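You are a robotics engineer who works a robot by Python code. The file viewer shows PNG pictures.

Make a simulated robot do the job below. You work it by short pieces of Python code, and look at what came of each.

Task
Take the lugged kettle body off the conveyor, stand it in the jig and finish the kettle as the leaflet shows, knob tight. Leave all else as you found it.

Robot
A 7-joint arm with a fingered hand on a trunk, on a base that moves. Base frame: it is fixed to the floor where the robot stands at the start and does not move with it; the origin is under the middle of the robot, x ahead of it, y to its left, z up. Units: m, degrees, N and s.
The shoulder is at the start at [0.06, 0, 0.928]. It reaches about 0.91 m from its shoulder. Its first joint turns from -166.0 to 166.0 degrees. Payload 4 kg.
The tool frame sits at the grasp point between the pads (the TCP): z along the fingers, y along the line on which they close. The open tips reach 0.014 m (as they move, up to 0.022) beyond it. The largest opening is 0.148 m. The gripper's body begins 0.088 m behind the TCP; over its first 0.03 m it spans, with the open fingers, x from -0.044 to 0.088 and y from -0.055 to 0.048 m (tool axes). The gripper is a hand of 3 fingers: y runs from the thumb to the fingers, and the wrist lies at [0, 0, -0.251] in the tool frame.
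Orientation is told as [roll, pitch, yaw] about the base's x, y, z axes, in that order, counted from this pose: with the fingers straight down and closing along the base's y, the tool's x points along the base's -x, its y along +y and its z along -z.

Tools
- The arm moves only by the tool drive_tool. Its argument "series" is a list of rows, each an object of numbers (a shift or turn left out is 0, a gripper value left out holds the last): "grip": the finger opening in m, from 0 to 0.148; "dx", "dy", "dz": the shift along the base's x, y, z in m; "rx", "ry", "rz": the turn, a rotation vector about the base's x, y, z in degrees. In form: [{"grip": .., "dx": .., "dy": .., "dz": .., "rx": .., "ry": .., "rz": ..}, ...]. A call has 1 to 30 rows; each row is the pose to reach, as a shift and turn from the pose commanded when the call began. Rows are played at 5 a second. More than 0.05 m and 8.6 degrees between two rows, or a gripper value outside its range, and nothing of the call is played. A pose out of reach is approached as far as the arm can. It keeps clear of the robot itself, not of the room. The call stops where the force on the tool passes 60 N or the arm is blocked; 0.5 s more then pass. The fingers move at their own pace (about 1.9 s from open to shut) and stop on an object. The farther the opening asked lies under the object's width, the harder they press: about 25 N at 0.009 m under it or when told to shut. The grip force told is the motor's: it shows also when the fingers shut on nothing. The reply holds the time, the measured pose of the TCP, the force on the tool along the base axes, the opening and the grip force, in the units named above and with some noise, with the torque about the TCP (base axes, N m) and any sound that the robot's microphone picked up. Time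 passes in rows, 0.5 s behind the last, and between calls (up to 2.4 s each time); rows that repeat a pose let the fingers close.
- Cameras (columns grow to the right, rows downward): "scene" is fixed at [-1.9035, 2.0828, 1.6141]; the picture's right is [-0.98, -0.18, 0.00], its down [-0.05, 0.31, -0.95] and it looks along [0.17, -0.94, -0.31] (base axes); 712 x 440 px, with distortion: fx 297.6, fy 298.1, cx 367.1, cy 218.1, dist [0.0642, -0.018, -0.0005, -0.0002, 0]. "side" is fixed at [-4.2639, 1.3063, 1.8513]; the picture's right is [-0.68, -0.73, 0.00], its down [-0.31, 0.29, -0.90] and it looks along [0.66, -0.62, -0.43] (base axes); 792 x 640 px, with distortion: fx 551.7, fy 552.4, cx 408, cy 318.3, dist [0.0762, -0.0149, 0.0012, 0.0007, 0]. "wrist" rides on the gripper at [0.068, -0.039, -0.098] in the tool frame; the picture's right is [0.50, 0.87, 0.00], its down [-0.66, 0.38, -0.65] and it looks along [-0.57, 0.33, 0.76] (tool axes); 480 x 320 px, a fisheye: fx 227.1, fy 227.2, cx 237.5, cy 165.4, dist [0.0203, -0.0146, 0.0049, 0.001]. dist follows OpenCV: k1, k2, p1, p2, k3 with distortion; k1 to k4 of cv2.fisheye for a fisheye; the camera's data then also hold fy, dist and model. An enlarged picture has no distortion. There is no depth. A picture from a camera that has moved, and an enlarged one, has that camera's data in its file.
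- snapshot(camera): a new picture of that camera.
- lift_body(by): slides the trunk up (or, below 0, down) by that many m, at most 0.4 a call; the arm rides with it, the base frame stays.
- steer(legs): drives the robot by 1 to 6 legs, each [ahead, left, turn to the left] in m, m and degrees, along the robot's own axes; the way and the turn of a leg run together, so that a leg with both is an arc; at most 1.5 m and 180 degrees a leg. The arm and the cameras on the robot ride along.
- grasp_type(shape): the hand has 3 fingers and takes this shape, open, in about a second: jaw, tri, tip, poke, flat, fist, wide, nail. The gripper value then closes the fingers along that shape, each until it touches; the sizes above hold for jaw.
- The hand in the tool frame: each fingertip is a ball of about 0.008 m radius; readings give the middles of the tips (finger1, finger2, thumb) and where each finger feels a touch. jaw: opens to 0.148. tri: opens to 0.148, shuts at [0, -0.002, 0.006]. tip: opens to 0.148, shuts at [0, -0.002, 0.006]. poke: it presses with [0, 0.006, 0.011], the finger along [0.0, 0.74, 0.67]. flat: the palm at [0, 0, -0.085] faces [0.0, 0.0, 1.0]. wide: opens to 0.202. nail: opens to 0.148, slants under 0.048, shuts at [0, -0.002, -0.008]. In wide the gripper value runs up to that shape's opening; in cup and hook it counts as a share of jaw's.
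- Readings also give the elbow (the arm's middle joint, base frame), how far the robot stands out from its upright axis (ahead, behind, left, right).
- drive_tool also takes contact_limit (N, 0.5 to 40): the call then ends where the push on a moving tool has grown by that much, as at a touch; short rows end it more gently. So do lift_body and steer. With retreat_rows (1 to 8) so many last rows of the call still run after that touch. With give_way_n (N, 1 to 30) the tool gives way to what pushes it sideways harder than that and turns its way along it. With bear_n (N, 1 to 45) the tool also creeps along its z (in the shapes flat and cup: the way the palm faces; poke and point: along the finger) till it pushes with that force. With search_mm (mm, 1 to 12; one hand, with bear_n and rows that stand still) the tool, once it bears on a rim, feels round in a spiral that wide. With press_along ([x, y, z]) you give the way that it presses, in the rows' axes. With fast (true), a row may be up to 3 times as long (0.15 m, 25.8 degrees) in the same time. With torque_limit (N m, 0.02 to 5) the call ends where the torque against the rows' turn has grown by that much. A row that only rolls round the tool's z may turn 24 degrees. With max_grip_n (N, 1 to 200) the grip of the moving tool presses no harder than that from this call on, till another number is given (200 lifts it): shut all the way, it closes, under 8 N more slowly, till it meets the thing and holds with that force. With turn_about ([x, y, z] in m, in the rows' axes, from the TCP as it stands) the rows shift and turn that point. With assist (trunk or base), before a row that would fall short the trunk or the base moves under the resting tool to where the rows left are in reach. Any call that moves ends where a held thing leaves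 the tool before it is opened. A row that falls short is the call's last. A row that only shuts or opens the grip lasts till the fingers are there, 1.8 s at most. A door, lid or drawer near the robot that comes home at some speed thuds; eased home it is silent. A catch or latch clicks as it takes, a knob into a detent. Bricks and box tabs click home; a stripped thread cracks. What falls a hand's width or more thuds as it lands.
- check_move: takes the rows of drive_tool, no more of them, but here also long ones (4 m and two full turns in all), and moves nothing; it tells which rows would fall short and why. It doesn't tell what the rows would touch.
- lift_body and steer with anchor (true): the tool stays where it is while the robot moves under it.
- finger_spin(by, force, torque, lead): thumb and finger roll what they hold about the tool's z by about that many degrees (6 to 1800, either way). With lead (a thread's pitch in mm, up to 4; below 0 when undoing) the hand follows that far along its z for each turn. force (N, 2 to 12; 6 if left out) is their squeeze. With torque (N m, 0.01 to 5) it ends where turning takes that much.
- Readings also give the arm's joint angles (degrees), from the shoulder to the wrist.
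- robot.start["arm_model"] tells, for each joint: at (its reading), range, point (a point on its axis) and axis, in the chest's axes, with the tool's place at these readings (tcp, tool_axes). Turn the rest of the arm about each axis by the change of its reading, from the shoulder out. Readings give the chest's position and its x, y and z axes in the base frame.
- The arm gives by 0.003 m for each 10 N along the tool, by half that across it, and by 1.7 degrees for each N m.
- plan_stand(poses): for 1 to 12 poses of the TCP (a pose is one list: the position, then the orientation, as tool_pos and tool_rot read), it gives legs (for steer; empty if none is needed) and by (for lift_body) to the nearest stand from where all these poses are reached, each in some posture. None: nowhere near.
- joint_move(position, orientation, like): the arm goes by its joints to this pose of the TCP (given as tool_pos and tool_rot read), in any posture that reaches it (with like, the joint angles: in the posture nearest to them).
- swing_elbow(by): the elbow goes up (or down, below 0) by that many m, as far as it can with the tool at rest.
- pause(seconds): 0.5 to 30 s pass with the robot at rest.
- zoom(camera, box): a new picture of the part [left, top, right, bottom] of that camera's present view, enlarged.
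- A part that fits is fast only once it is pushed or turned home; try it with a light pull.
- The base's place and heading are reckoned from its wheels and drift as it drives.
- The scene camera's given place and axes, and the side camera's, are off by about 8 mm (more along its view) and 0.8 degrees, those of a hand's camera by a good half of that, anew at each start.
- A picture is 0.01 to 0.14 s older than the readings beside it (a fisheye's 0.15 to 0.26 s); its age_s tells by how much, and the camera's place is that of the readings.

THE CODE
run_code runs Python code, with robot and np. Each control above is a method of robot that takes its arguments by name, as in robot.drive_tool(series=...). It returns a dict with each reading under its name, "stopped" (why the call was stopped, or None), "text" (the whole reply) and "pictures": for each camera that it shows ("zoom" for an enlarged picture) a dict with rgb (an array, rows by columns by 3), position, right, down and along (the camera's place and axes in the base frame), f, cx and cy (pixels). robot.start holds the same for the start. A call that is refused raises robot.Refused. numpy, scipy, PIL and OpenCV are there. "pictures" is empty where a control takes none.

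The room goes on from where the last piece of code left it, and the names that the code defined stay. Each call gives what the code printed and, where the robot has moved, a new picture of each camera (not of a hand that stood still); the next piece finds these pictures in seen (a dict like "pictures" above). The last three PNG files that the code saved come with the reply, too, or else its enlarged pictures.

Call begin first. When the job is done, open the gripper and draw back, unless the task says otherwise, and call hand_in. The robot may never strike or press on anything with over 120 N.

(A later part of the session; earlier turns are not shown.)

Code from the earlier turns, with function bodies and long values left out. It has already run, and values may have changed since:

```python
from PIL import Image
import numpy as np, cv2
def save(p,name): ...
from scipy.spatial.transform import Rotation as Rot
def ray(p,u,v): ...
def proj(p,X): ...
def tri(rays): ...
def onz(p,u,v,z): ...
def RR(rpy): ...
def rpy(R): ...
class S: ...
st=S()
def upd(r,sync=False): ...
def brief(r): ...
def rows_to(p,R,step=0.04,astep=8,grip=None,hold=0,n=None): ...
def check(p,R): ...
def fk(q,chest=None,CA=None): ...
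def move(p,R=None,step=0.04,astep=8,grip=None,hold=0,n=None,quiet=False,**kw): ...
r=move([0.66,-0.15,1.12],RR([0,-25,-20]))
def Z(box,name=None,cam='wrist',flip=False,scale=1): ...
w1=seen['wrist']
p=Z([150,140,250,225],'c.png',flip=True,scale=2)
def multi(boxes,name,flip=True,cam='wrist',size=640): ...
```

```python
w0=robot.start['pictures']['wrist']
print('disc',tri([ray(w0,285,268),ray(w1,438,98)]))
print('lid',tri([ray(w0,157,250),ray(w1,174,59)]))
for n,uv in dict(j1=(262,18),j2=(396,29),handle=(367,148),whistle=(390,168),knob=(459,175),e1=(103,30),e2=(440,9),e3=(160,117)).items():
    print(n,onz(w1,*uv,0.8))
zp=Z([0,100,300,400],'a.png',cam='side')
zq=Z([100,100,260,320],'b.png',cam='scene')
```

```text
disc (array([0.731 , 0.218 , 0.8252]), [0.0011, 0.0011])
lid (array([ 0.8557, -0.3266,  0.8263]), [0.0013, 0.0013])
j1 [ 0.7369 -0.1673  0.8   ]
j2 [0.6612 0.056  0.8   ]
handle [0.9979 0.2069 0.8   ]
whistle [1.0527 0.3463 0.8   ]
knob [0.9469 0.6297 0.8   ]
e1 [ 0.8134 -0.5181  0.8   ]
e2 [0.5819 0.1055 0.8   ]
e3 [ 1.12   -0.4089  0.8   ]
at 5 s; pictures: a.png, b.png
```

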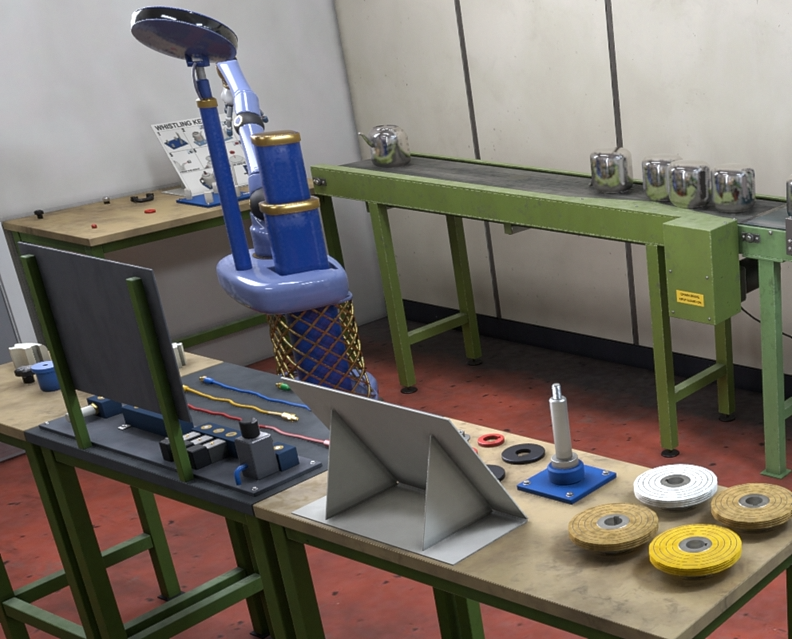

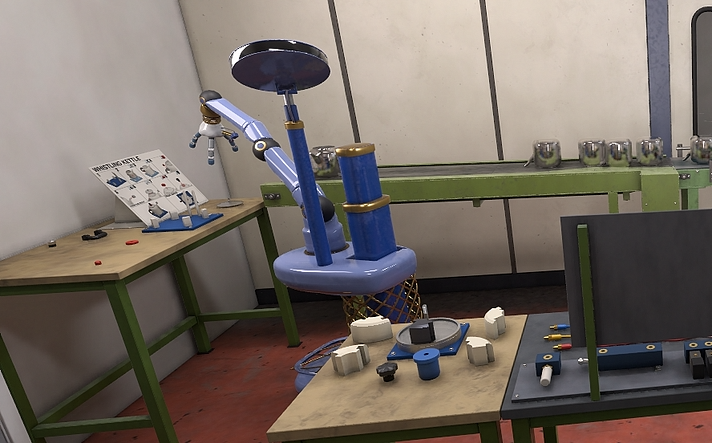

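```python
r=move([0.47,-0.15,1.1],RR([0,0,-20]))
r=upd(robot.lift_body(by=0.17),True); brief(r)
r=upd(robot.steer(legs=[[0,0,20.3],[0.22,-0.22,0]]),True); print(r['text'])
```

```text
t 6.2 pos [0.4699, -0.1498, 1.1006] rot [-0.1, -0.4, -20.1] F [0.1, 0.6, 0.0] M [-0.02, -0.02, 0.02] gap 0.148 gf 0.0 stop None
t 8.8 pos [0.4705, -0.1508, 1.2706] rot [0.0, 0.0, -20.2] F [-0.6, -0.2, 0.1] M [-0.02, 0.04, -0.01] gap 0.148 gf 0.1 stop None
time: 12.4
tool_pos: [0.7813, -0.102, 1.2716]
tool_rot: [0.1, -0.1, 0.3]
force: [0.2, -0.4, 0.3]
moment: [-0.04, -0.01, -0.01]
finger_gap: 0.148
grasp_force: 0.0
shape: jaw
fingertips: [[0.0713, 0.0407, 0.0064], [-0.0713, 0.0415, 0.0062], [-0.0005, -0.0828, 0.0054]]
joint angles: [-121.8, -25.7, -115.2, 59.5, -24.2, 107.3, -73.2]
elbow: [0.491, -0.1786, 1.3927]
trunk travel left (down, up): [-0.533, 0.057]
robot x, y, heading: [0.287, -0.125, 20.6]
stands out: [0.562, 0.347, 0.355, 0.315]
chest position: [0.2881, -0.1257, 1.0977]
chest axes: [[0.9362, 0.3515, -0.0003], [-0.3515, 0.9362, 0.0001], [0.0003, 0.0, 1.0]]
at 12 s; pictures: scene, wrist, side
```

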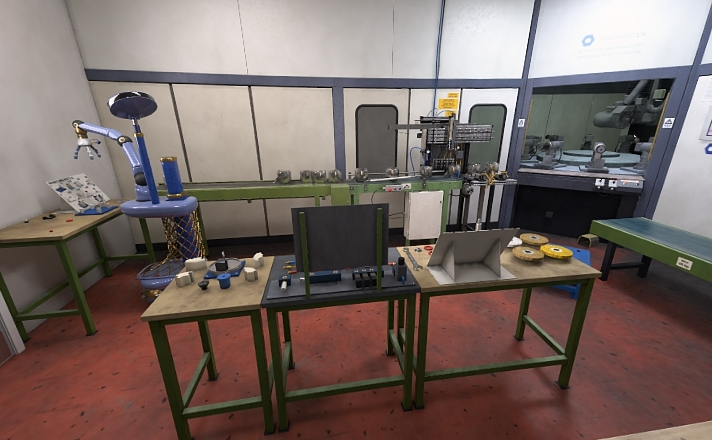

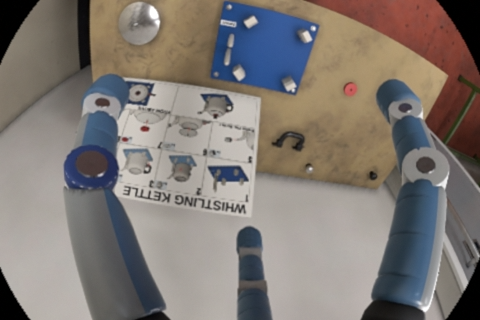

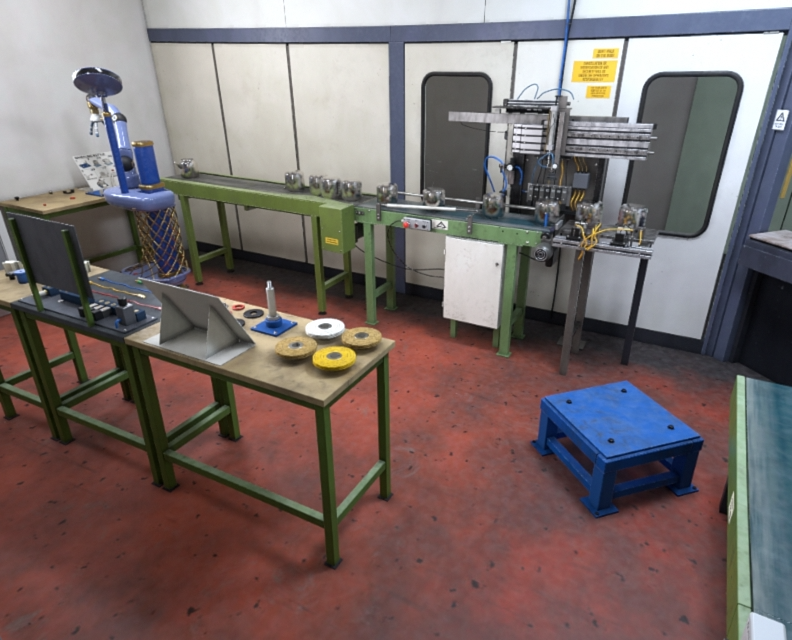

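```python
import time
t0=time.time()
for i in range(4):
    r=robot.snapshot(camera='wrist'); p=r['pictures']['wrist']
    print(r.keys() if i==0 else '',p['position'],p['along'],p['right'])
print(time.time()-t0);t0=time.time()
for i in range(4):
    r=robot.pause(seconds=0.5); brief(r)
print(time.time()-t0);t0=time.time()
r=robot.snapshot(camera='wrist'); p=r['pictures']['wrist'];print(p['position'],p['along'],p['right'])
p=Z([180,0,340,120],'a.png',flip=True,scale=2);print(time.time()-t0,p['position'])
```

```text
dict_keys(['stopped', 'text', 'taken', 'pictures']) [ 0.7123 -0.1429  1.3707] [ 0.5649  0.3313 -0.7557] [-0.5056  0.8628  0.0003]
 [ 0.7123 -0.1429  1.3707] [ 0.5649  0.3313 -0.7557] [-0.5056  0.8628  0.0003]
 [ 0.7123 -0.1429  1.3707] [ 0.5649  0.3313 -0.7557] [-0.5056  0.8628  0.0003]
 [ 0.7123 -0.1429  1.3707] [ 0.5649  0.3313 -0.7557] [-0.5056  0.8628  0.0003]
2.7619762420654297
t 12.9 pos [0.78, -0.1017, 1.2705] rot [0.1, -0.1, 0.3] F [0.8, 0.3, 0.5] M [0.01, 0.0, 0.0] gap 0.148 gf 0.0 stop None
t 13.4 pos [0.7799, -0.1017, 1.2705] rot [0.1, -0.1, 0.3] F [-0.3, -0.2, -0.7] M [0.02, -0.01, -0.03] gap 0.148 gf 0.1 stop None
t 13.9 pos [0.7799, -0.1017, 1.2705] rot [0.1, -0.1, 0.3] F [-1.0, 0.5, 0.7] M [-0.02, 0.0, 0.01] gap 0.148 gf 0.1 stop None
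t 14.4 pos [0.7799, -0.1017, 1.2705] rot [0.1, -0.1, 0.3] F [-0.2, -0.3, 0.6] M [0.0, 0.03, -0.01] gap 0.148 gf 0.1 stop None
0.9169197082519531
[ 0.7122 -0.1412  1.3704] [ 0.5648  0.3307 -0.7561] [-0.5057  0.8627 -0.0005]
1.586721658706665 [ 0.7122 -0.1412  1.3704]
at 14 s; pictures: scene, wrist, side, a.png
```

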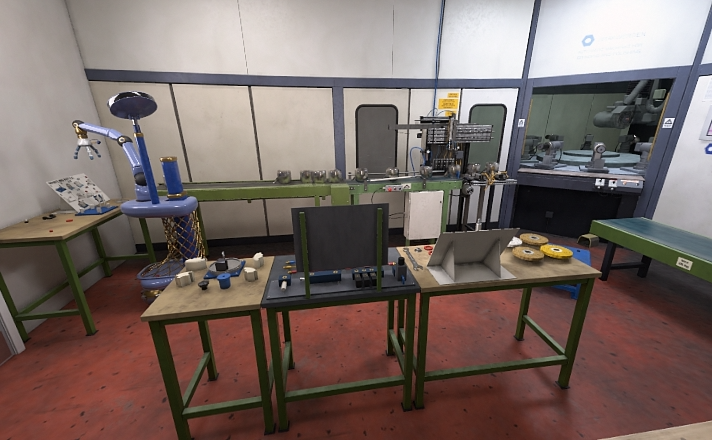

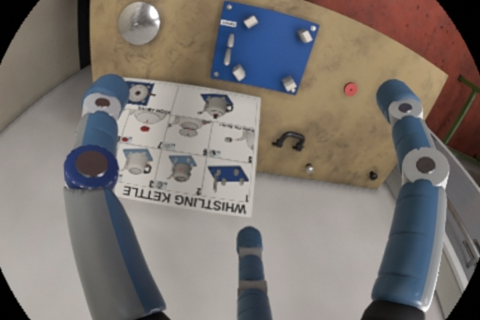

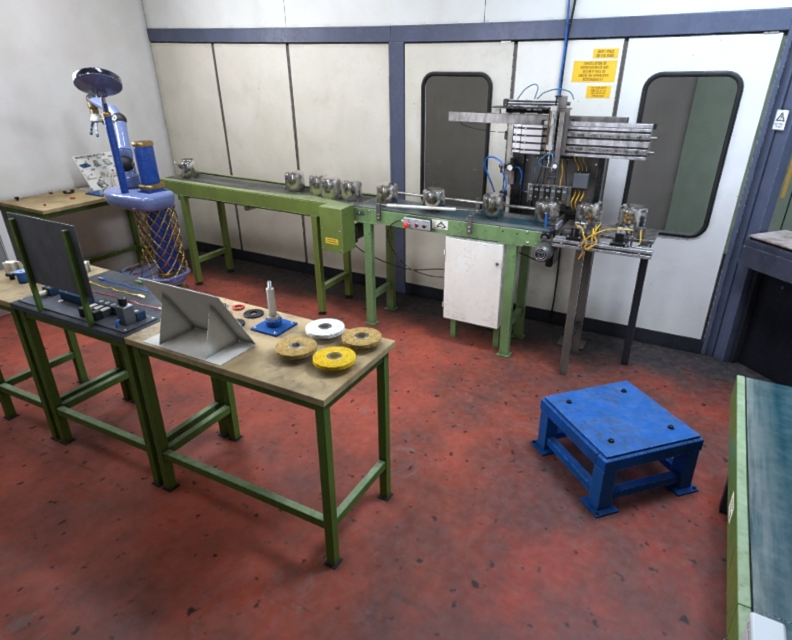

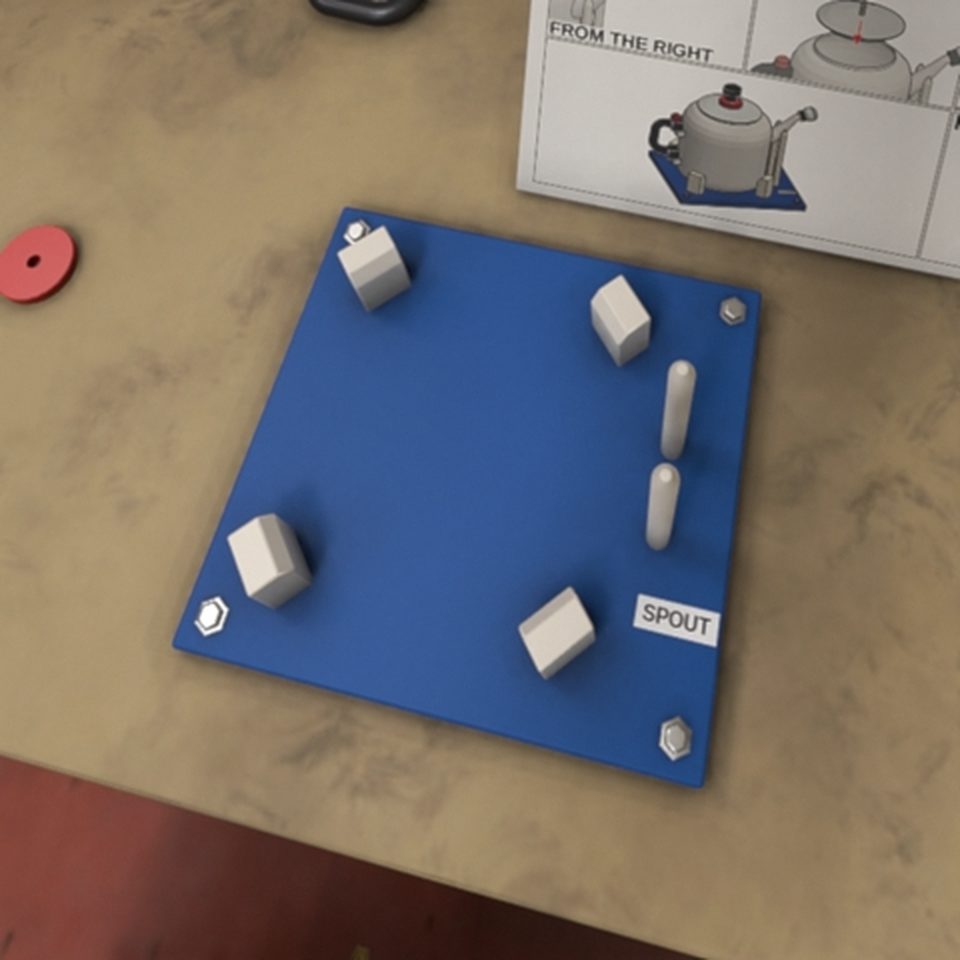

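```python
w2=seen['wrist']
print([onz(w2,*uv,0.83) for uv in [(223,1),(319,24),(297,94),(212,77)]])
CAMP=np.array([0.068,-0.039,-0.098])
def reach(p,R):
    dp=np.array(p,float)-st.p; rv=Rot.from_matrix(R@st.R.T).as_rotvec(degrees=True)
    n=int(min(30,max(1,np.ceil(np.linalg.norm(dp)/0.04),np.ceil(np.linalg.norm(rv)/8))))
    r=robot.check_move(series=rows_to(p,R,n=n))
    return r['text'].startswith('every row'), r['text'].split('\n')[0]
def shot(tiles=None):
    r=robot.pause(seconds=0.5); st.last=r
    p=robot.snapshot(camera='wrist')['pictures']['wrist']
    v=dict(full=p,pos=np.array(r['tool_pos']),rot=np.array(r['tool_rot']),z=[],tips=np.array(r['fingertips']))
    for b in (tiles or []):
        v['z'].append(Z(b))
    return v
def camT(v):
    p=v['full'];R=RR(v['rot']);C=np.array([p['right'],p['down'],p['along']]).T
    return R.T@(p['position']-v['pos']),R.T@C
v=shot();print(camT(v))
JC0=np.array([0.785,-0.02,0.83])
def viewpose(X,R,d,ang=20):
    # target appears ang degrees from tool z, toward the optical axis
    a=np.radians(ang); dirn=np.array([-0.866*np.sin(a),0.5*np.sin(a),np.cos(a)])
    return np.array(X)-R@(CAMP+d*dirn)
for rp in [(0,0,-10),(0,0,-50),(0,0,-90),(0,0,30),(0,0,70),(0,-25,-10),(20,0,-10),(-20,0,-10),(0,20,-10)]:
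    R=RR(rp);p=viewpose(JC0,R,0.33,28);print(rp,p,reach(p,R))
```

```text
[array([ 0.7255, -0.1701,  0.83  ]), array([0.6504, 0.0395, 0.83  ]), array([0.8279, 0.1044, 0.83  ]), array([ 0.9005, -0.1035,  0.83  ])]
(array([ 0.0677, -0.039 , -0.1001]), array([[ 0.5012, -0.6553, -0.5651],
       [ 0.8652,  0.3803,  0.3264],
       [ 0.0011, -0.6526,  0.7577]]))
(0, 0, -10) [ 0.7132 -0.0464  1.0234] (True, 'every row is in reach')
(0, 0, -50) [0.713  0.006  1.0234] (True, 'every row is in reach')
(0, 0, -90) [0.7465 0.0462 1.0234] (True, 'every row is in reach')
(0, 0, 30) [ 0.7469 -0.0864  1.0234] (True, 'every row is in reach')
(0, 0, 70) [ 0.7985 -0.0953  1.0234] (True, 'every row is in reach')
(0, -25, -10) [ 0.6388 -0.0333  0.9773] (False, 'would fall short: row 9 (row 9: joint 4 at its end (1 is at the shoulder); short by 0.024 m and 2.0 degrees; the last pose is in reach with the trunk moved by -0.05 m; with assist the robot looks for a place from which the rows are in reach)')
(20, 0, -10) [ 0.7021 -0.1092  0.9986] (True, 'every row is in reach')
(-20, 0, -10) [0.725  0.021  1.0249] (True, 'every row is in reach')
(0, 20, -10) [ 0.7822 -0.0586  1.0343] (True, 'every row is in reach')
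at 15 s; pictures: scene, wrist, side
```

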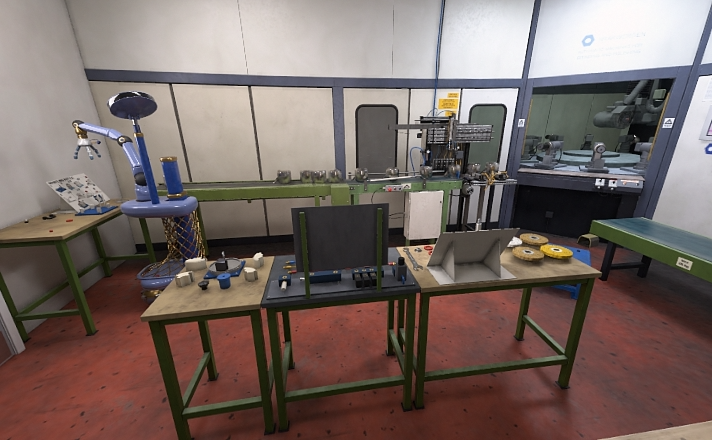

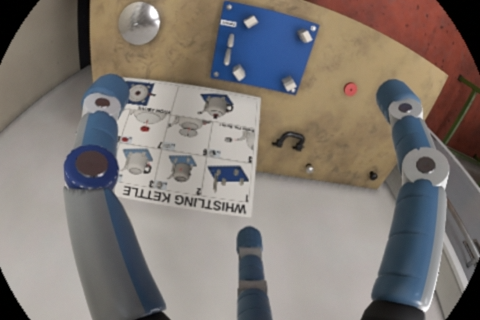

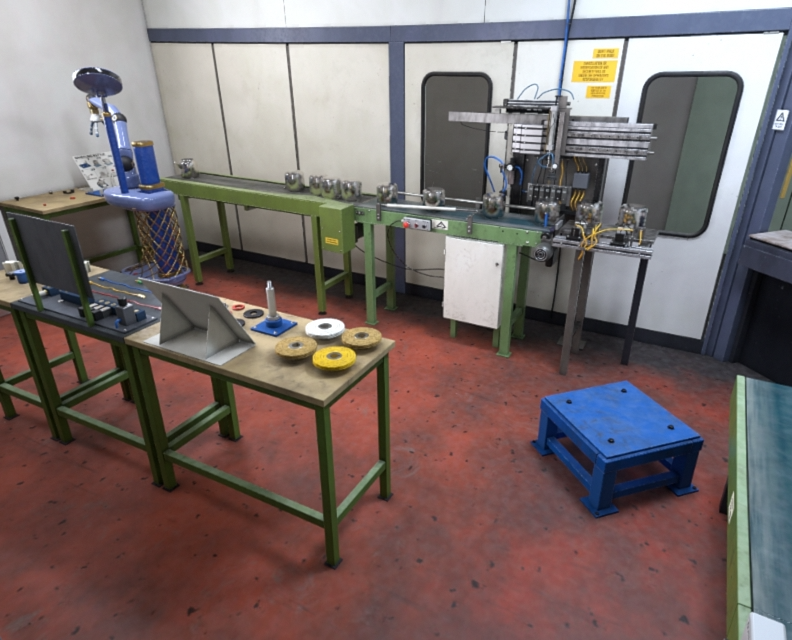

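```python
def tiles_around(p,X,half=55,n=2):
    u,v=proj(p,X)[0]; out=[]
    for i in range(n):
        for j in range(n):
            cu=u+(i-(n-1)/2)*half*1.8; cv=v+(j-(n-1)/2)*half*1.8
            cu=np.clip(cu,half,480-half);cv=np.clip(cv,half,320-half)
            out.append([cu-half,cv-half,cu+half,cv+half])
    return out
CV=[]
JC0=np.array([0.777,-0.032,0.83])
v=shot();v['z']=[Z(b) for b in tiles_around(v['full'],JC0,45)];CV.append(v)
for rp,d in [((0,0,-10),0.34),((0,0,-50),0.34),((0,0,-90),0.34),((0,20,-10),0.34),((0,0,30),0.34),((0,0,70),0.34),((20,0,-10),0.37),((-20,0,-10),0.34),((0,-12,-10),0.38)]:
    R=RR(rp);p=viewpose(JC0,R,d,28)
    ok,t=reach(p,R)
    if not ok: print(rp,t);continue
    r=move(p,R,quiet=True)
    if r['stopped']: print(r['text']);break
    v=shot();v['z']=[Z(b) for b in tiles_around(v['full'],JC0,62)];CV.append(v)
    print(rp,v['pos']-p,v['rot'],camT(v)[0],st.last['joint angles'])
ims=[Image.fromarray(v['full']['rgb']) for v in CV]
out=Image.new('RGB',(480*3,320*4))
for i,im in enumerate(ims): out.paste(im,(480*(i%3),320*(i//3)))
out.save('a.png')
```

```text
(0, 0, -10) [-0.0009  0.0002 -0.0006] [-0.2 -0.2 -9.8] [ 0.0679 -0.0394 -0.0976] [-105.3, -13.0, -111.9, 117.9, -14.4, 57.9, -59.0]
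(0, 0, -50) [-0.0012 -0.0003 -0.0021] [ -0.1  -0.1 -49.8] [ 0.0683 -0.0392 -0.0993] [-121.6, -13.5, -119.9, 115.4, -13.9, 58.7, -11.2]
(0, 0, -90) [ 0.0005  0.0009 -0.0002] [ -0.2  -0.1 -89.8] [ 0.0674 -0.0407 -0.0983] [-134.2, -23.2, -123.8, 105.3, -21.3, 63.2, 38.6]
(0, 20, -10) [-0.0028 -0.0004  0.0009] [ 0.2 20.1 -9.8] [ 0.0671 -0.039  -0.0984] [-120.9, -49.4, -109.4, 82.4, -32.8, 95.3, -47.8]
(0, 0, 30) [-0.0014 -0.002  -0.0009] [-0.3 -0.1 29.9] [ 0.0669 -0.0379 -0.0975] [-96.2, -44.0, -89.6, 111.2, -46.2, 75.2, -77.7]
(0, 0, 70) [-0.0007  0.0003 -0.0005] [-0.2  0.1 70.2] [ 0.0691 -0.0394 -0.0983] [-104.3, -54.8, -90.0, 99.2, -55.4, 84.7, -117.7]
(20, 0, -10) [-0.0007  0.0003  0.0006] [ 20.    0.  -10.1] [ 0.068  -0.0392 -0.0972] [-66.0, -45.3, -81.6, 123.7, -29.4, 61.3, -60.3]
(-20, 0, -10) [-0.0028 -0.002   0.0008] [-19.9   0.1 -10. ] [ 0.068  -0.0383 -0.0991] [-136.8, -32.1, -113.5, 104.0, -40.7, 84.1, -23.0]
(0, -12, -10) [-0.0027 -0.     -0.0012] [  0.1 -11.9 -10. ] [ 0.0682 -0.0403 -0.0982] [-62.8, -29.6, -54.5, 136.7, -38.0, 57.6, -29.4]
at 37 s; pictures: scene, wrist, side, a.png
```

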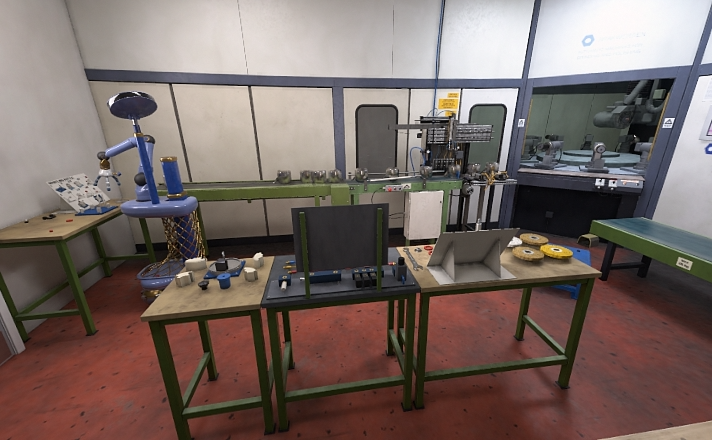

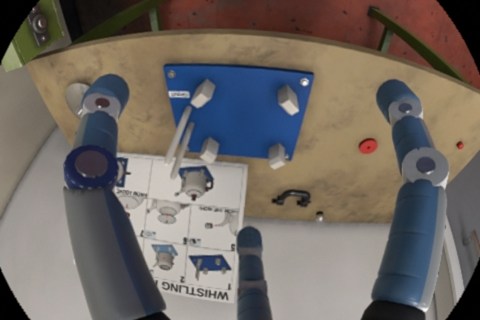

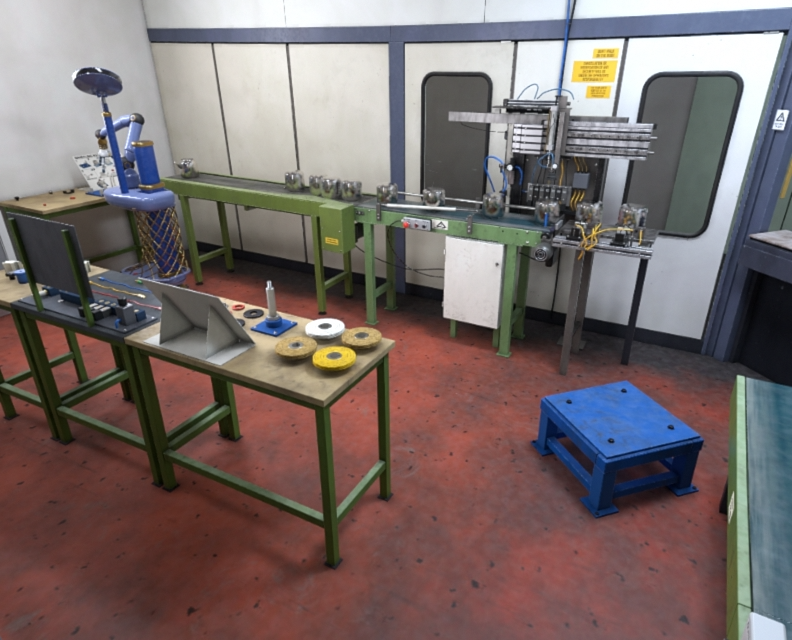

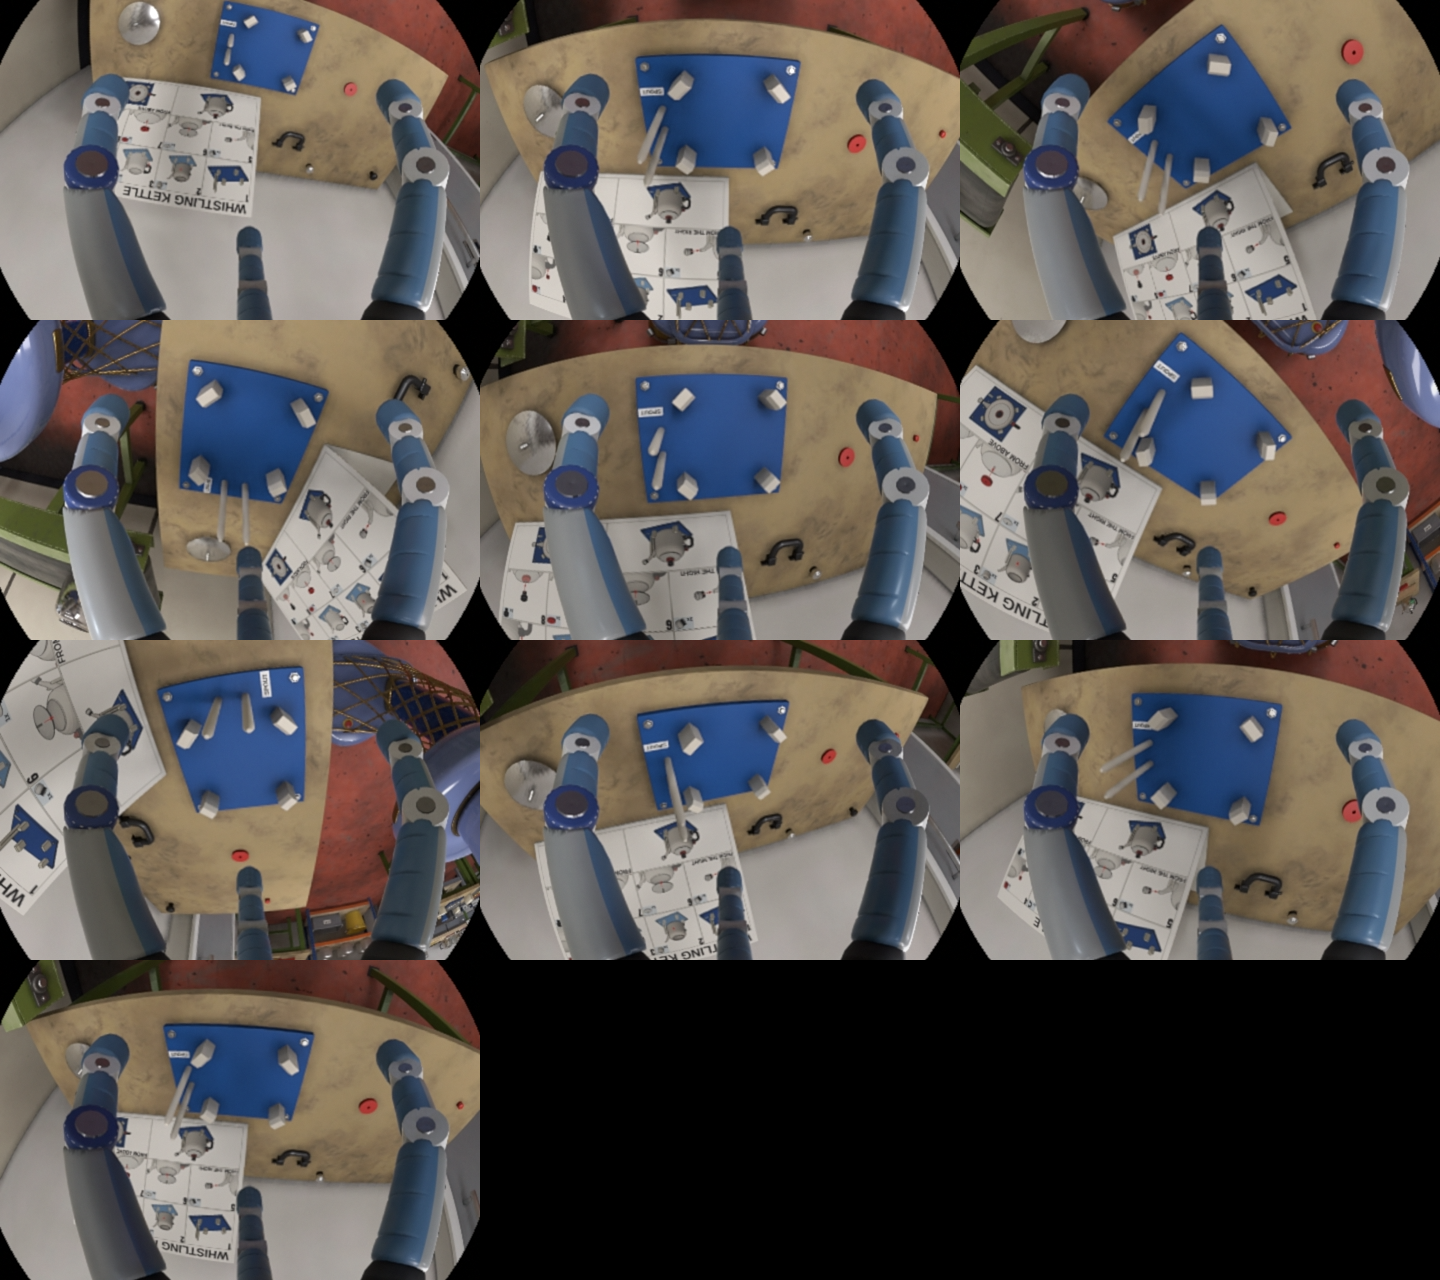

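```python
from scipy.optimize import least_squares
def ortho(pics,O,ex,ey,nx,ny,res,cam=None):
    gx,gy=np.meshgrid(np.arange(nx)*res,np.arange(ny)*res)
    X=np.array(O)+gx.reshape(-1,1)*np.array(ex)+gy.reshape(-1,1)*np.array(ey)
    out=np.zeros((ny,nx,3),np.uint8);m=np.zeros((ny,nx),bool)
    for p in pics:
        if cam: p=cam(p)
        uv=proj(p,X).reshape(ny,nx,2).astype(np.float32)
        dep=((X-p['position'])@p['along']).reshape(ny,nx)
        h,w=p['rgb'].shape[:2]
        ok=(uv[...,0]>1)&(uv[...,0]<w-2)&(uv[...,1]>1)&(uv[...,1]<h-2)&(dep>0)
        im=cv2.remap(p['rgb'],uv[...,0],uv[...,1],cv2.INTER_CUBIC)
        out[ok]=im[ok];m|=ok
    return out,m
O=np.array([0.55,-0.32,0.82]);res=0.0006;NX,NY=800,1000
ORT=[ortho(v['z'],O,[1,0,0],[0,1,0],NX,NY,res) for v in CV]
sift=cv2.SIFT_create(contrastThreshold=0.004)
F=[]
for im,m in ORT:
    g=cv2.cvtColor(im,cv2.COLOR_RGB2GRAY); g=cv2.GaussianBlur(g,(0,0),1.0)
    mm=cv2.erode(m.astype(np.uint8),np.ones((15,15)))
    k,d=sift.detectAndCompute(g,mm);F.append((np.array([x.pt for x in k]),d,np.array([x.size for x in k])))
M=[]
bf=cv2.BFMatcher()
for i in range(len(CV)):
    for j in range(i+1,len(CV)):
        ms=bf.knnMatch(F[i][1],F[j][1],k=2)
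        g=[(a.queryIdx,a.trainIdx) for a,b in ms if a.distance<0.7*b.distance and np.linalg.norm(F[i][0][a.queryIdx]-F[j][0][a.trainIdx])<40 and F[i][2][a.queryIdx]<16]
        if len(g)<8: continue
        A=np.array([F[i][0][a] for a,b in g]);B=np.array([F[j][0][b] for a,b in g])
        H,inl=cv2.findHomography(A,B,cv2.RANSAC,1.5)
        if H is None or inl.sum()<8: continue
        inl=inl.ravel()>0
        M.append((i,j,A[inl],B[inl]))
print([(i,j,len(A)) for i,j,A,B in M])
Image.fromarray(np.hstack([ORT[1][0],ORT[5][0]])).save('a.png')
```

```text
[(0, 1, 152), (0, 2, 99), (0, 3, 72), (0, 4, 176), (0, 5, 179), (0, 6, 123), (0, 7, 161), (0, 8, 79), (0, 9, 145), (1, 2, 108), (1, 3, 113), (1, 4, 177), (1, 5, 139), (1, 6, 119), (1, 7, 198), (1, 8, 106), (1, 9, 226), (2, 3, 150), (2, 4, 71), (2, 5, 101), (2, 6, 58), (2, 7, 89), (2, 8, 160), (2, 9, 129), (3, 4, 65), (3, 5, 71), (3, 6, 44), (3, 7, 71), (3, 8, 186), (3, 9, 136), (4, 5, 176), (4, 6, 166), (4, 7, 181), (4, 8, 50), (4, 9, 175), (5, 6, 164), (5, 7, 206), (5, 8, 60), (5, 9, 181), (6, 7, 124), (6, 8, 34), (6, 9, 136), (7, 8, 60), (7, 9, 190), (8, 9, 119)]
at 37 s; pictures: a.png
```

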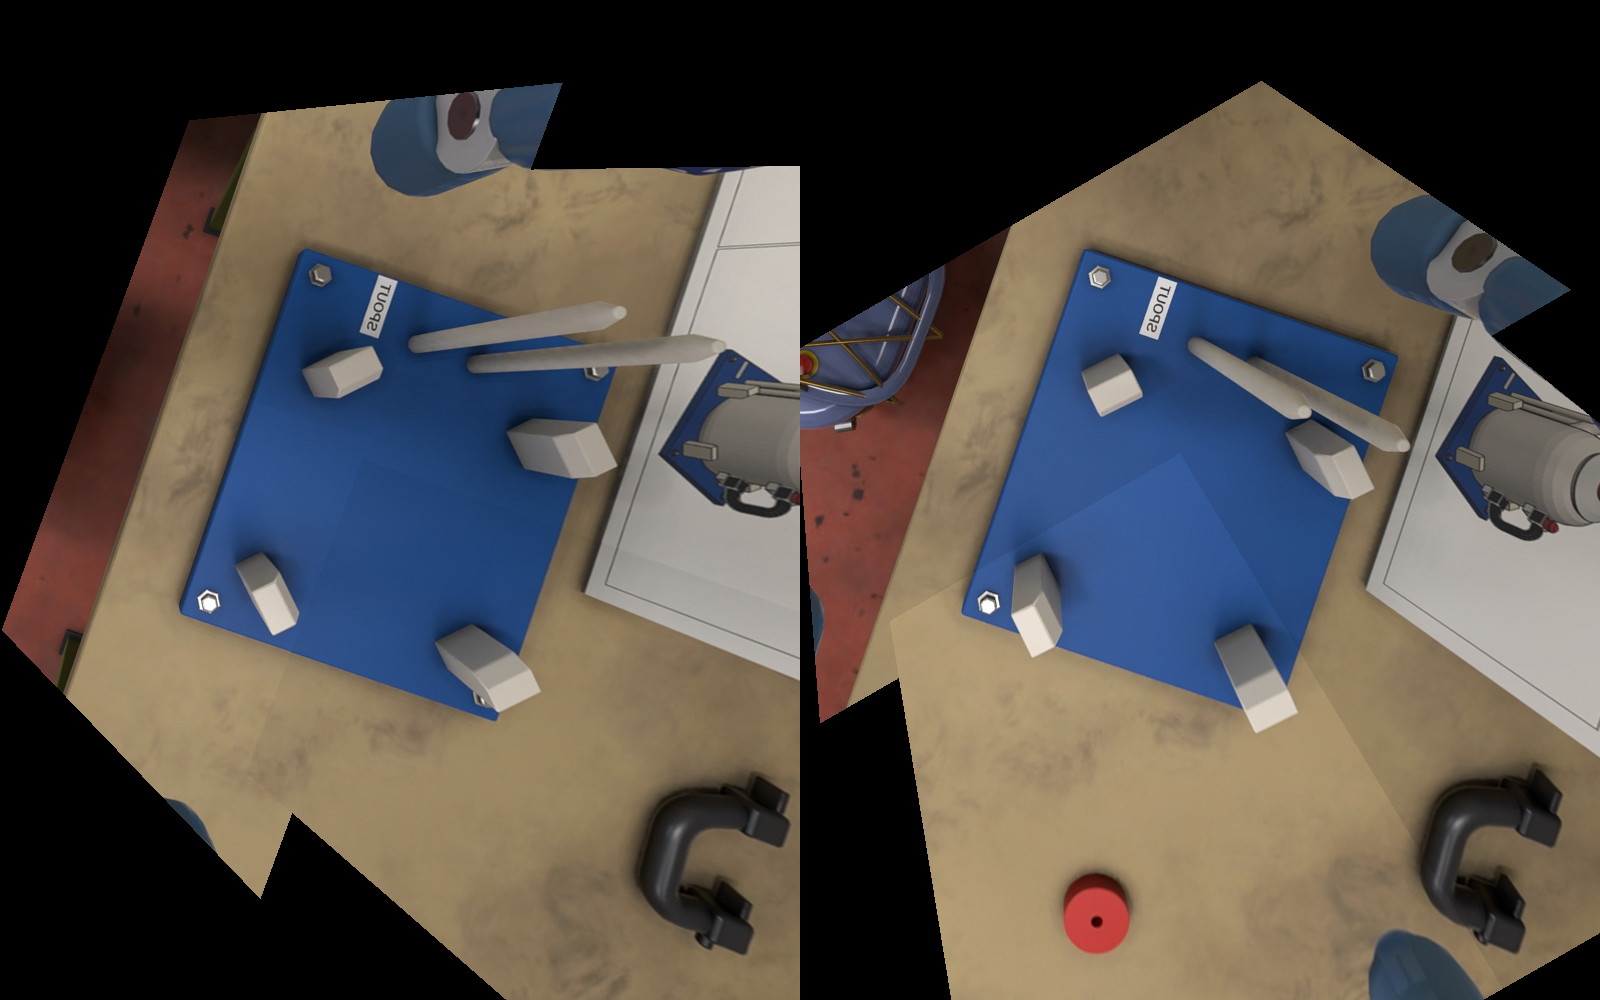

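```python
def Cmat(p): return np.array([p['right'],p['down'],p['along']],float).T
def dirs_cam(v,px):
    X=O+np.c_[px*res,np.zeros(len(px))]; D=X-v['full']['position']; D/=np.linalg.norm(D,axis=1)[:,None]
    return D@Cmat(v['full'])
MM=[(i,j,dirs_cam(CV[i],A),dirs_cam(CV[j],B)) for i,j,A,B in M]
def campose(x,i):
    v=CV[i];C=Cmat(v['full']);e=x[7+6*i:13+6*i]
    pos=v['full']['position']+C@x[:3]+e[:3]
    return pos,Rot.from_rotvec(e[3:]).as_matrix()@C@Rot.from_rotvec(x[3:6]).as_matrix()
def resid(x,parts=False):
    P=[campose(x,i) for i in range(len(CV))];out=[]
    for i,j,a,b in MM:
        q=[]
        for k,d in((i,a),(j,b)):
            D=d@P[k][1].T;q.append(P[k][0][:2]+D[:,:2]*((x[6]-P[k][0][2])/D[:,2])[:,None])
        out.append((q[0]-q[1]).ravel()/0.0005)
    out=np.concatenate(out)
    if parts: return out
    out=np.sign(out)*np.sqrt(2*np.log1p(out**2/2))*0.4
    e=x[7:].reshape(-1,6)
    return np.concatenate([out,(e[:,:3]/0.0007).ravel(),(e[:,3:]/np.radians(0.08)).ravel(),x[:3]/0.006,x[3:6]/0.01])
x0=np.zeros(7+6*len(CV));x0[6]=0.82
sol=least_squares(resid,x0,x_scale=0.001)
x=sol.x;print(x[:3],np.degrees(x[3:6]),x[6]);print(np.median(np.abs(resid(x,True)))*0.5,'mm',np.median(np.abs(resid(x0,True)))*0.5)
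e=x[7:].reshape(-1,6);print(np.c_[e[:,:3]*1000,np.degrees(e[:,3:])])
cov=np.linalg.inv(sol.jac.T@sol.jac);print(np.sqrt(np.diag(cov))[:7])
for i,v in enumerate(CV):
    print((v['full']['position']+e[i,:3]-(v['pos']+RR(v['rot'])@CAMP))*1000)
```

```text
[-0.0085 -0.0043  0.0038] [-0.1866 -0.2031 -0.1106] 0.8205183846855432
0.13945159820313857 mm 4.550132871772583
[[-0.3237 -0.4131 -0.7166  0.0769 -0.0028  0.0026]
 [-0.5849  0.1761 -0.3668 -0.0224  0.11   -0.0314]
 [ 0.5838  0.1537  0.4738 -0.018  -0.0388 -0.0743]
 [ 0.1994  0.3396  0.2259 -0.0377 -0.1001  0.0176]
 [ 0.153   0.1464 -0.452   0.0112 -0.0659  0.0101]
 [ 0.6732 -0.1583  0.7996 -0.0475 -0.0505  0.0087]
 [-0.3118  0.5731  0.2248  0.0239 -0.0365  0.0443]
 [-0.2131 -0.4393 -0.175  -0.0142  0.0931 -0.0319]
 [-0.5205 -0.7628 -0.4784 -0.0223  0.0414  0.0049]
 [ 0.3446  0.3852  0.4652 -0.0353 -0.0122  0.052 ]]
[0.0005 0.0008 0.0014 0.0006 0.0014 0.0016 0.0011]
[-0.0589 -0.3857  1.3705]
[-0.5601 -0.2628 -0.7644]
[0.2427 0.2473 1.7247]
[-1.5052 -0.2962  0.5092]
[ 1.135  -0.0308 -0.4237]
[1.0857 1.3879 0.3156]
[-0.308  -0.6135  0.5708]
[-0.1621 -0.3856 -1.0261]
[-0.3594  0.2248  0.2801]
[-0.1386 -0.8999  0.6599]
at 37 s; pictures: none, as the robot has not moved
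```

```python
HE_t=x[:3].copy();HE_r=x[3:6].copy();ZT=0.8205
def fixpic(p,full,e=np.zeros(6)):
    C=Cmat(full);Rw=Rot.from_rotvec(e[3:]).as_matrix()@C@Rot.from_rotvec(HE_r).as_matrix()@C.T
    q=dict(p);q['position']=np.array(full['position'])+C@HE_t+e[:3]
    for k in('right','down','along'): q[k]=Rw@np.array(p[k])
    return q
for i,v in enumerate(CV):
    v['cf']=fixpic(v['full'],v['full'],e[i]);v['cz']=[fixpic(p,v['full'],e[i]) for p in v['z']]
TH=np.radians(19.7)
def frame(th): return np.array([np.cos(th),np.sin(th),0]),np.array([-np.sin(th),np.cos(th),0])
def top(pics,C,size,z,th=TH,res=0.0003,grid=0.01,label=True):
    # top view, image up = +u, image left = +v
    u,vv=frame(th);n=int(size/res);C=np.array([C[0],C[1],z])
    O=C+u*size/2+vv*size/2
    im,m=ortho(pics,O,-vv,-u,n,n,res)
    im=im.copy()
    if grid:
        ov=im.copy();k=int(size/2/grid)
        for i in range(-k,k+1):
            c=int(round((size/2-i*grid)/res));col=(255,255,0) if i==0 else (0,255,0)
            cv2.line(ov,(c,0),(c,n),col,1);cv2.line(ov,(0,c),(n,c),col,1)
        im=cv2.addWeighted(im,0.72,ov,0.28,0)
        if label:
            for i in range(-k,k+1,2):
                c=int(round((size/2-i*grid)/res))
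                cv2.putText(im,str(int(round(i*grid*1000))),(c-10,12),0,0.4,(255,255,255),1);cv2.putText(im,str(int(round(i*grid*1000))),(0,c+4),0,0.4,(255,255,255),1)
    return im
Image.fromarray(np.hstack([top(CV[i]['cz'],JC0,0.26,0.8305,res=0.0003) for i in (4,3)])).save('a.png')
```

```text
at 37 s; pictures: a.png
```

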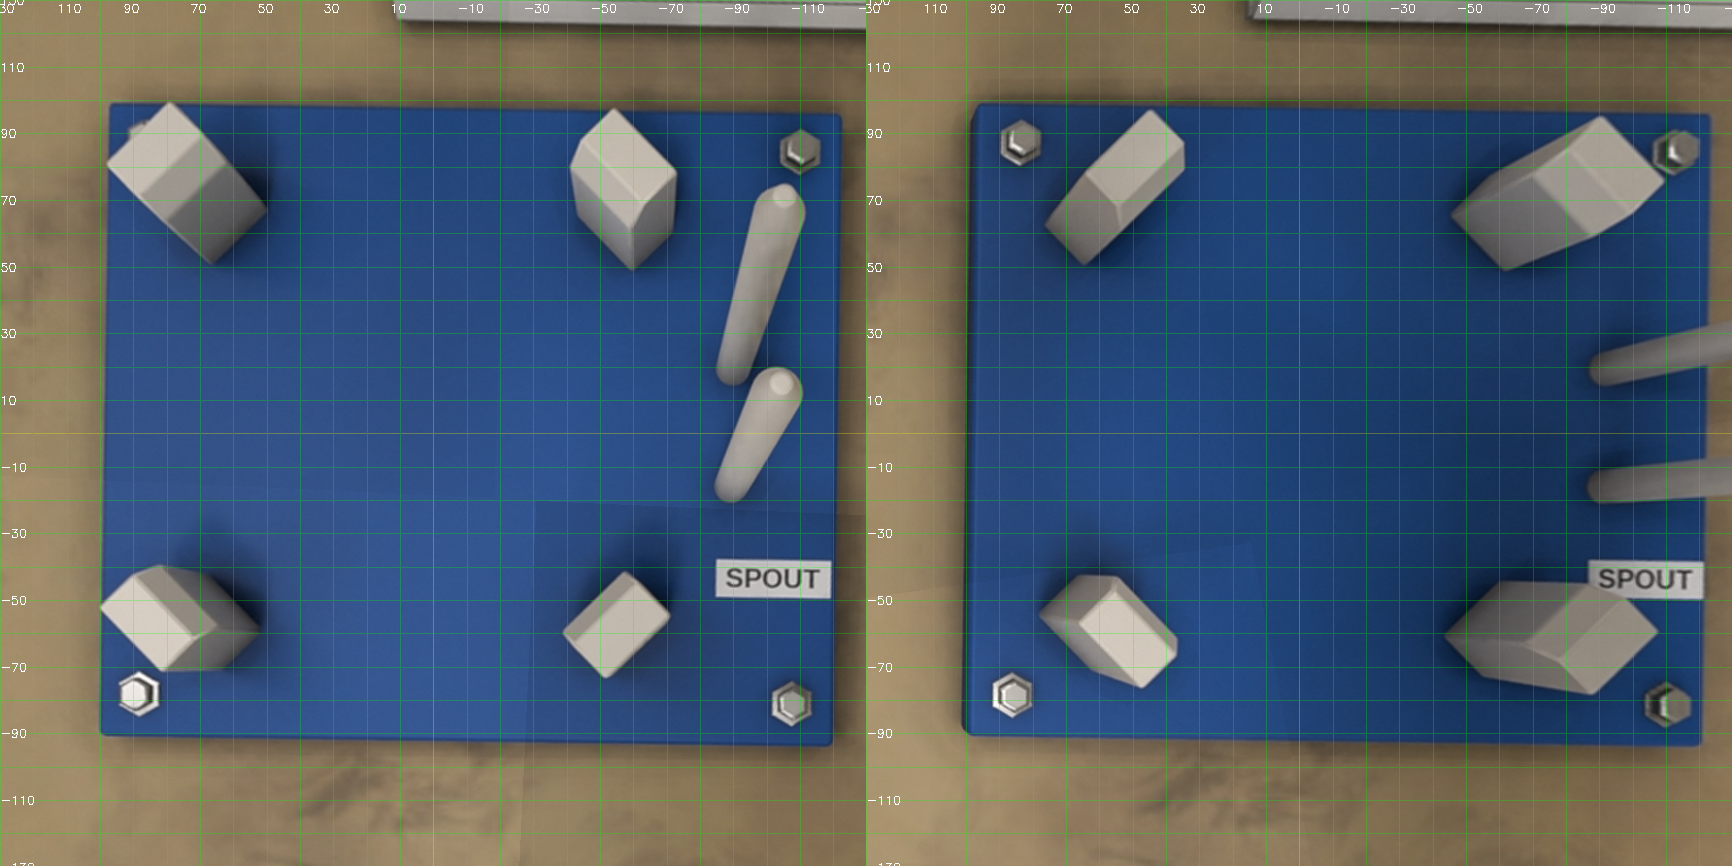

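```python
u_,v_=frame(TH)
def t2ray(view,C,z,th,uu,vv):
    u,v=frame(th);X=np.array([C[0],C[1],z])+u*uu/1000+v*vv/1000;o=view['cf']['position'];d=X-o;return o,d/np.linalg.norm(d)
JC=JC0+0.0033*u_+0.0033*v_;JC[2]=0.8305
o,d=t2ray(CV[4],JC0,0.8305,TH,71.3,-105);pin=JC0+u_*0.019-v_*0.0895;pin[2]=0
print('pin top',tri([(o,d),(pin,np.array([0,0,1.]))]))
print('block top',tri([t2ray(CV[4],JC0,0.8305,TH,99,79),t2ray(CV[3],JC0,0.8305,TH,97,44.5)]))
TH=np.radians(18.8);U,V=frame(TH);Zv=np.array([0,0,1.]);print(JC)
def shotc(X=None,half=55,n=1,boxes=None):
    v=shot();v['cf']=fixpic(v['full'],v['full'])
    if X is not None: boxes=tiles_around(v['cf'],X,half,n)
    v['z']=[Z(b) for b in (boxes or [])];v['cz']=[fixpic(p,v['full']) for p in v['z']]
    return v
def show(pics,name,size=800,flip=False):
    ims=[]
    for p in pics:
        im=Image.fromarray(p['rgb'] if isinstance(p,dict) else p)
        if flip: im=im.rotate(180)
        ims.append(im.resize((size,int(size*im.height/im.width)),Image.LANCZOS))
    out=Image.new('RGB',(size*len(ims),max(i.height for i in ims)))
    for i,im in enumerate(ims): out.paste(im,(i*size,0))
    out.save(name)
r=move([0.68,-0.15,1.18],RR([0,0,-40]))
K0=np.array([0.63,-0.67,1.0])
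R=RR([0,0,-90]);p=viewpose(K0,R,0.36,35);print(p,reach(p,R))
r=move(p,R);print(r['joint angles'])
KV=[shotc(K0,80)]
show(KV[0]['cz'],'a.png',960)
```

```text
pin top (array([ 0.8251, -0.1098,  0.952 ]), [0.0001, 0.0001])
block top (array([0.8297, 0.0512, 0.8723]), [0.0002, 0.0002])
[ 0.779  -0.0278  0.8305]
t 38.3 pos [0.6774, -0.1506, 1.1802] rot [-0.2, 0.2, -39.9] F [0.4, 0.4, 0.1] M [0.03, 0.03, -0.02] gap 0.148 gf 0.0 stop None
[ 0.5658 -0.5592  1.1969] (True, 'every row is in reach')
t 40.9 pos [0.5656, -0.5596, 1.1962] rot [-0.2, 0.4, -89.8] F [0.3, -0.8, -0.2] M [-0.04, 0.04, 0.0] gap 0.148 gf 0.1 stop None
[-62.5, -44.4, -102.0, 55.8, -45.3, 106.8, -39.6]
at 41 s; pictures: scene, wrist, side, a.png
```

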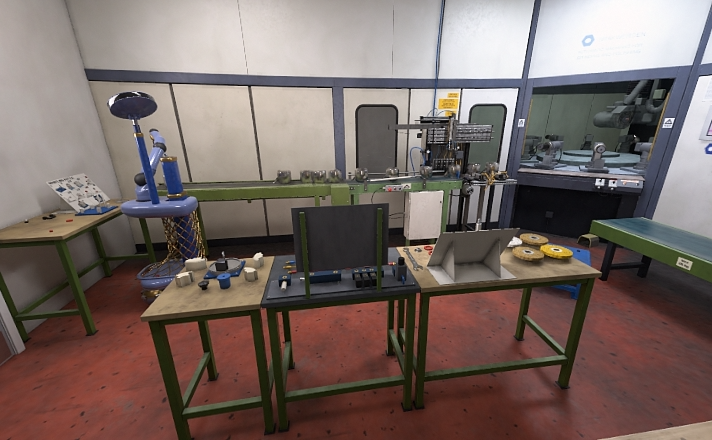

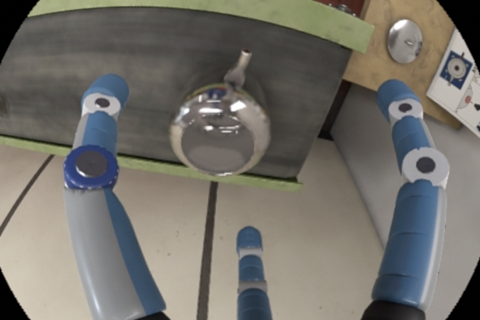

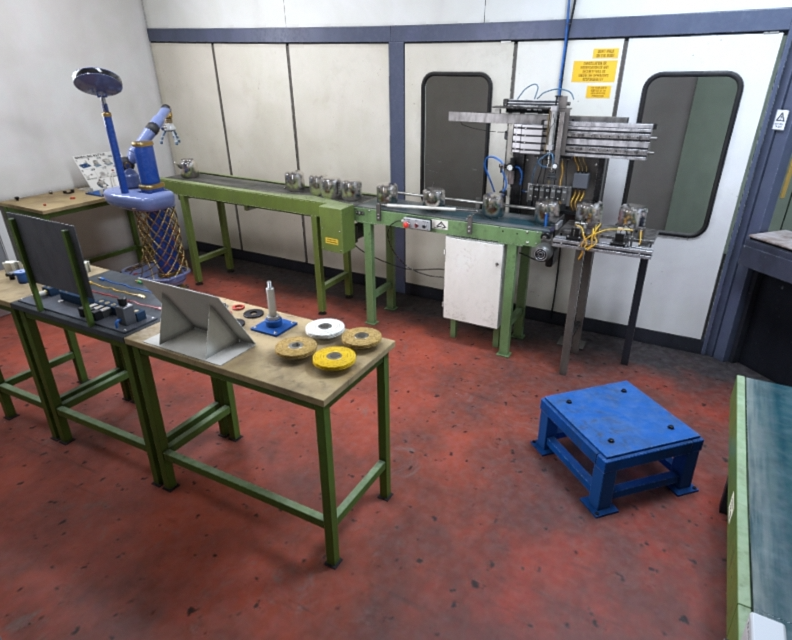

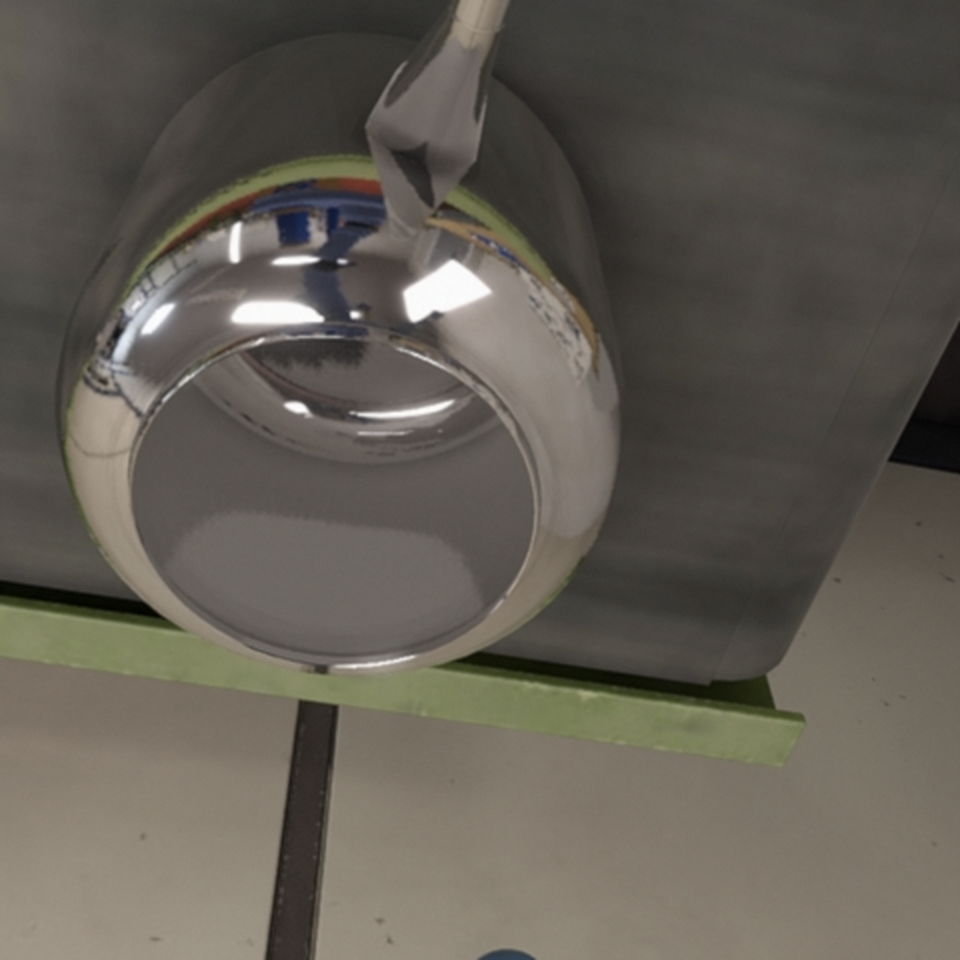

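```python
K1=onz(KV[0]['cf'],219,143,1.04);print(K1)
K0=np.array([K1[0],K1[1],0.98])
KV[0]=shotc(K0,85)
for rp,d,a in [((0,0,-30),0.33,30),((0,0,20),0.33,25)]:
    R=RR(rp);p=viewpose(K0,R,d,a);ok,t=reach(p,R);print(p,ok,t)
    if ok:
        r=move(p,R);print(r['joint angles']);KV.append(shotc(K0,90))
show([v['cz'][0] for v in KV[-2:]],'a.png',900)
```

```text
[ 0.5854 -0.6606  1.04  ]
[ 0.4988 -0.6608  1.1678] True every row is in reach
t 44.1 pos [0.4982, -0.661, 1.167] rot [0.1, 0.0, -30.0] F [-0.3, -0.2, 0.3] M [0.02, -0.02, -0.03] gap 0.148 gf 0.0 stop None
[-72.0, -57.6, -103.3, 23.8, -64.3, 114.3, -121.9]
[ 0.5464 -0.7075  1.1811] False would fall short: row 1, 2, 3, 4, 5, 6, 7 (row 1: joint 6 at its end (1 is at the shoulder); short by 0.005 m and 3.0 degrees; no clear posture reaches the last pose from here; it does with the base -0.141 m ahead and -0.141 to the left; it does with the tool turned by [-28.0, -10.0, 0.0] degrees about the base axes; with assist the robot looks for a place from which the rows are in reach)
at 45 s; pictures: scene, wrist, side, a.png
```

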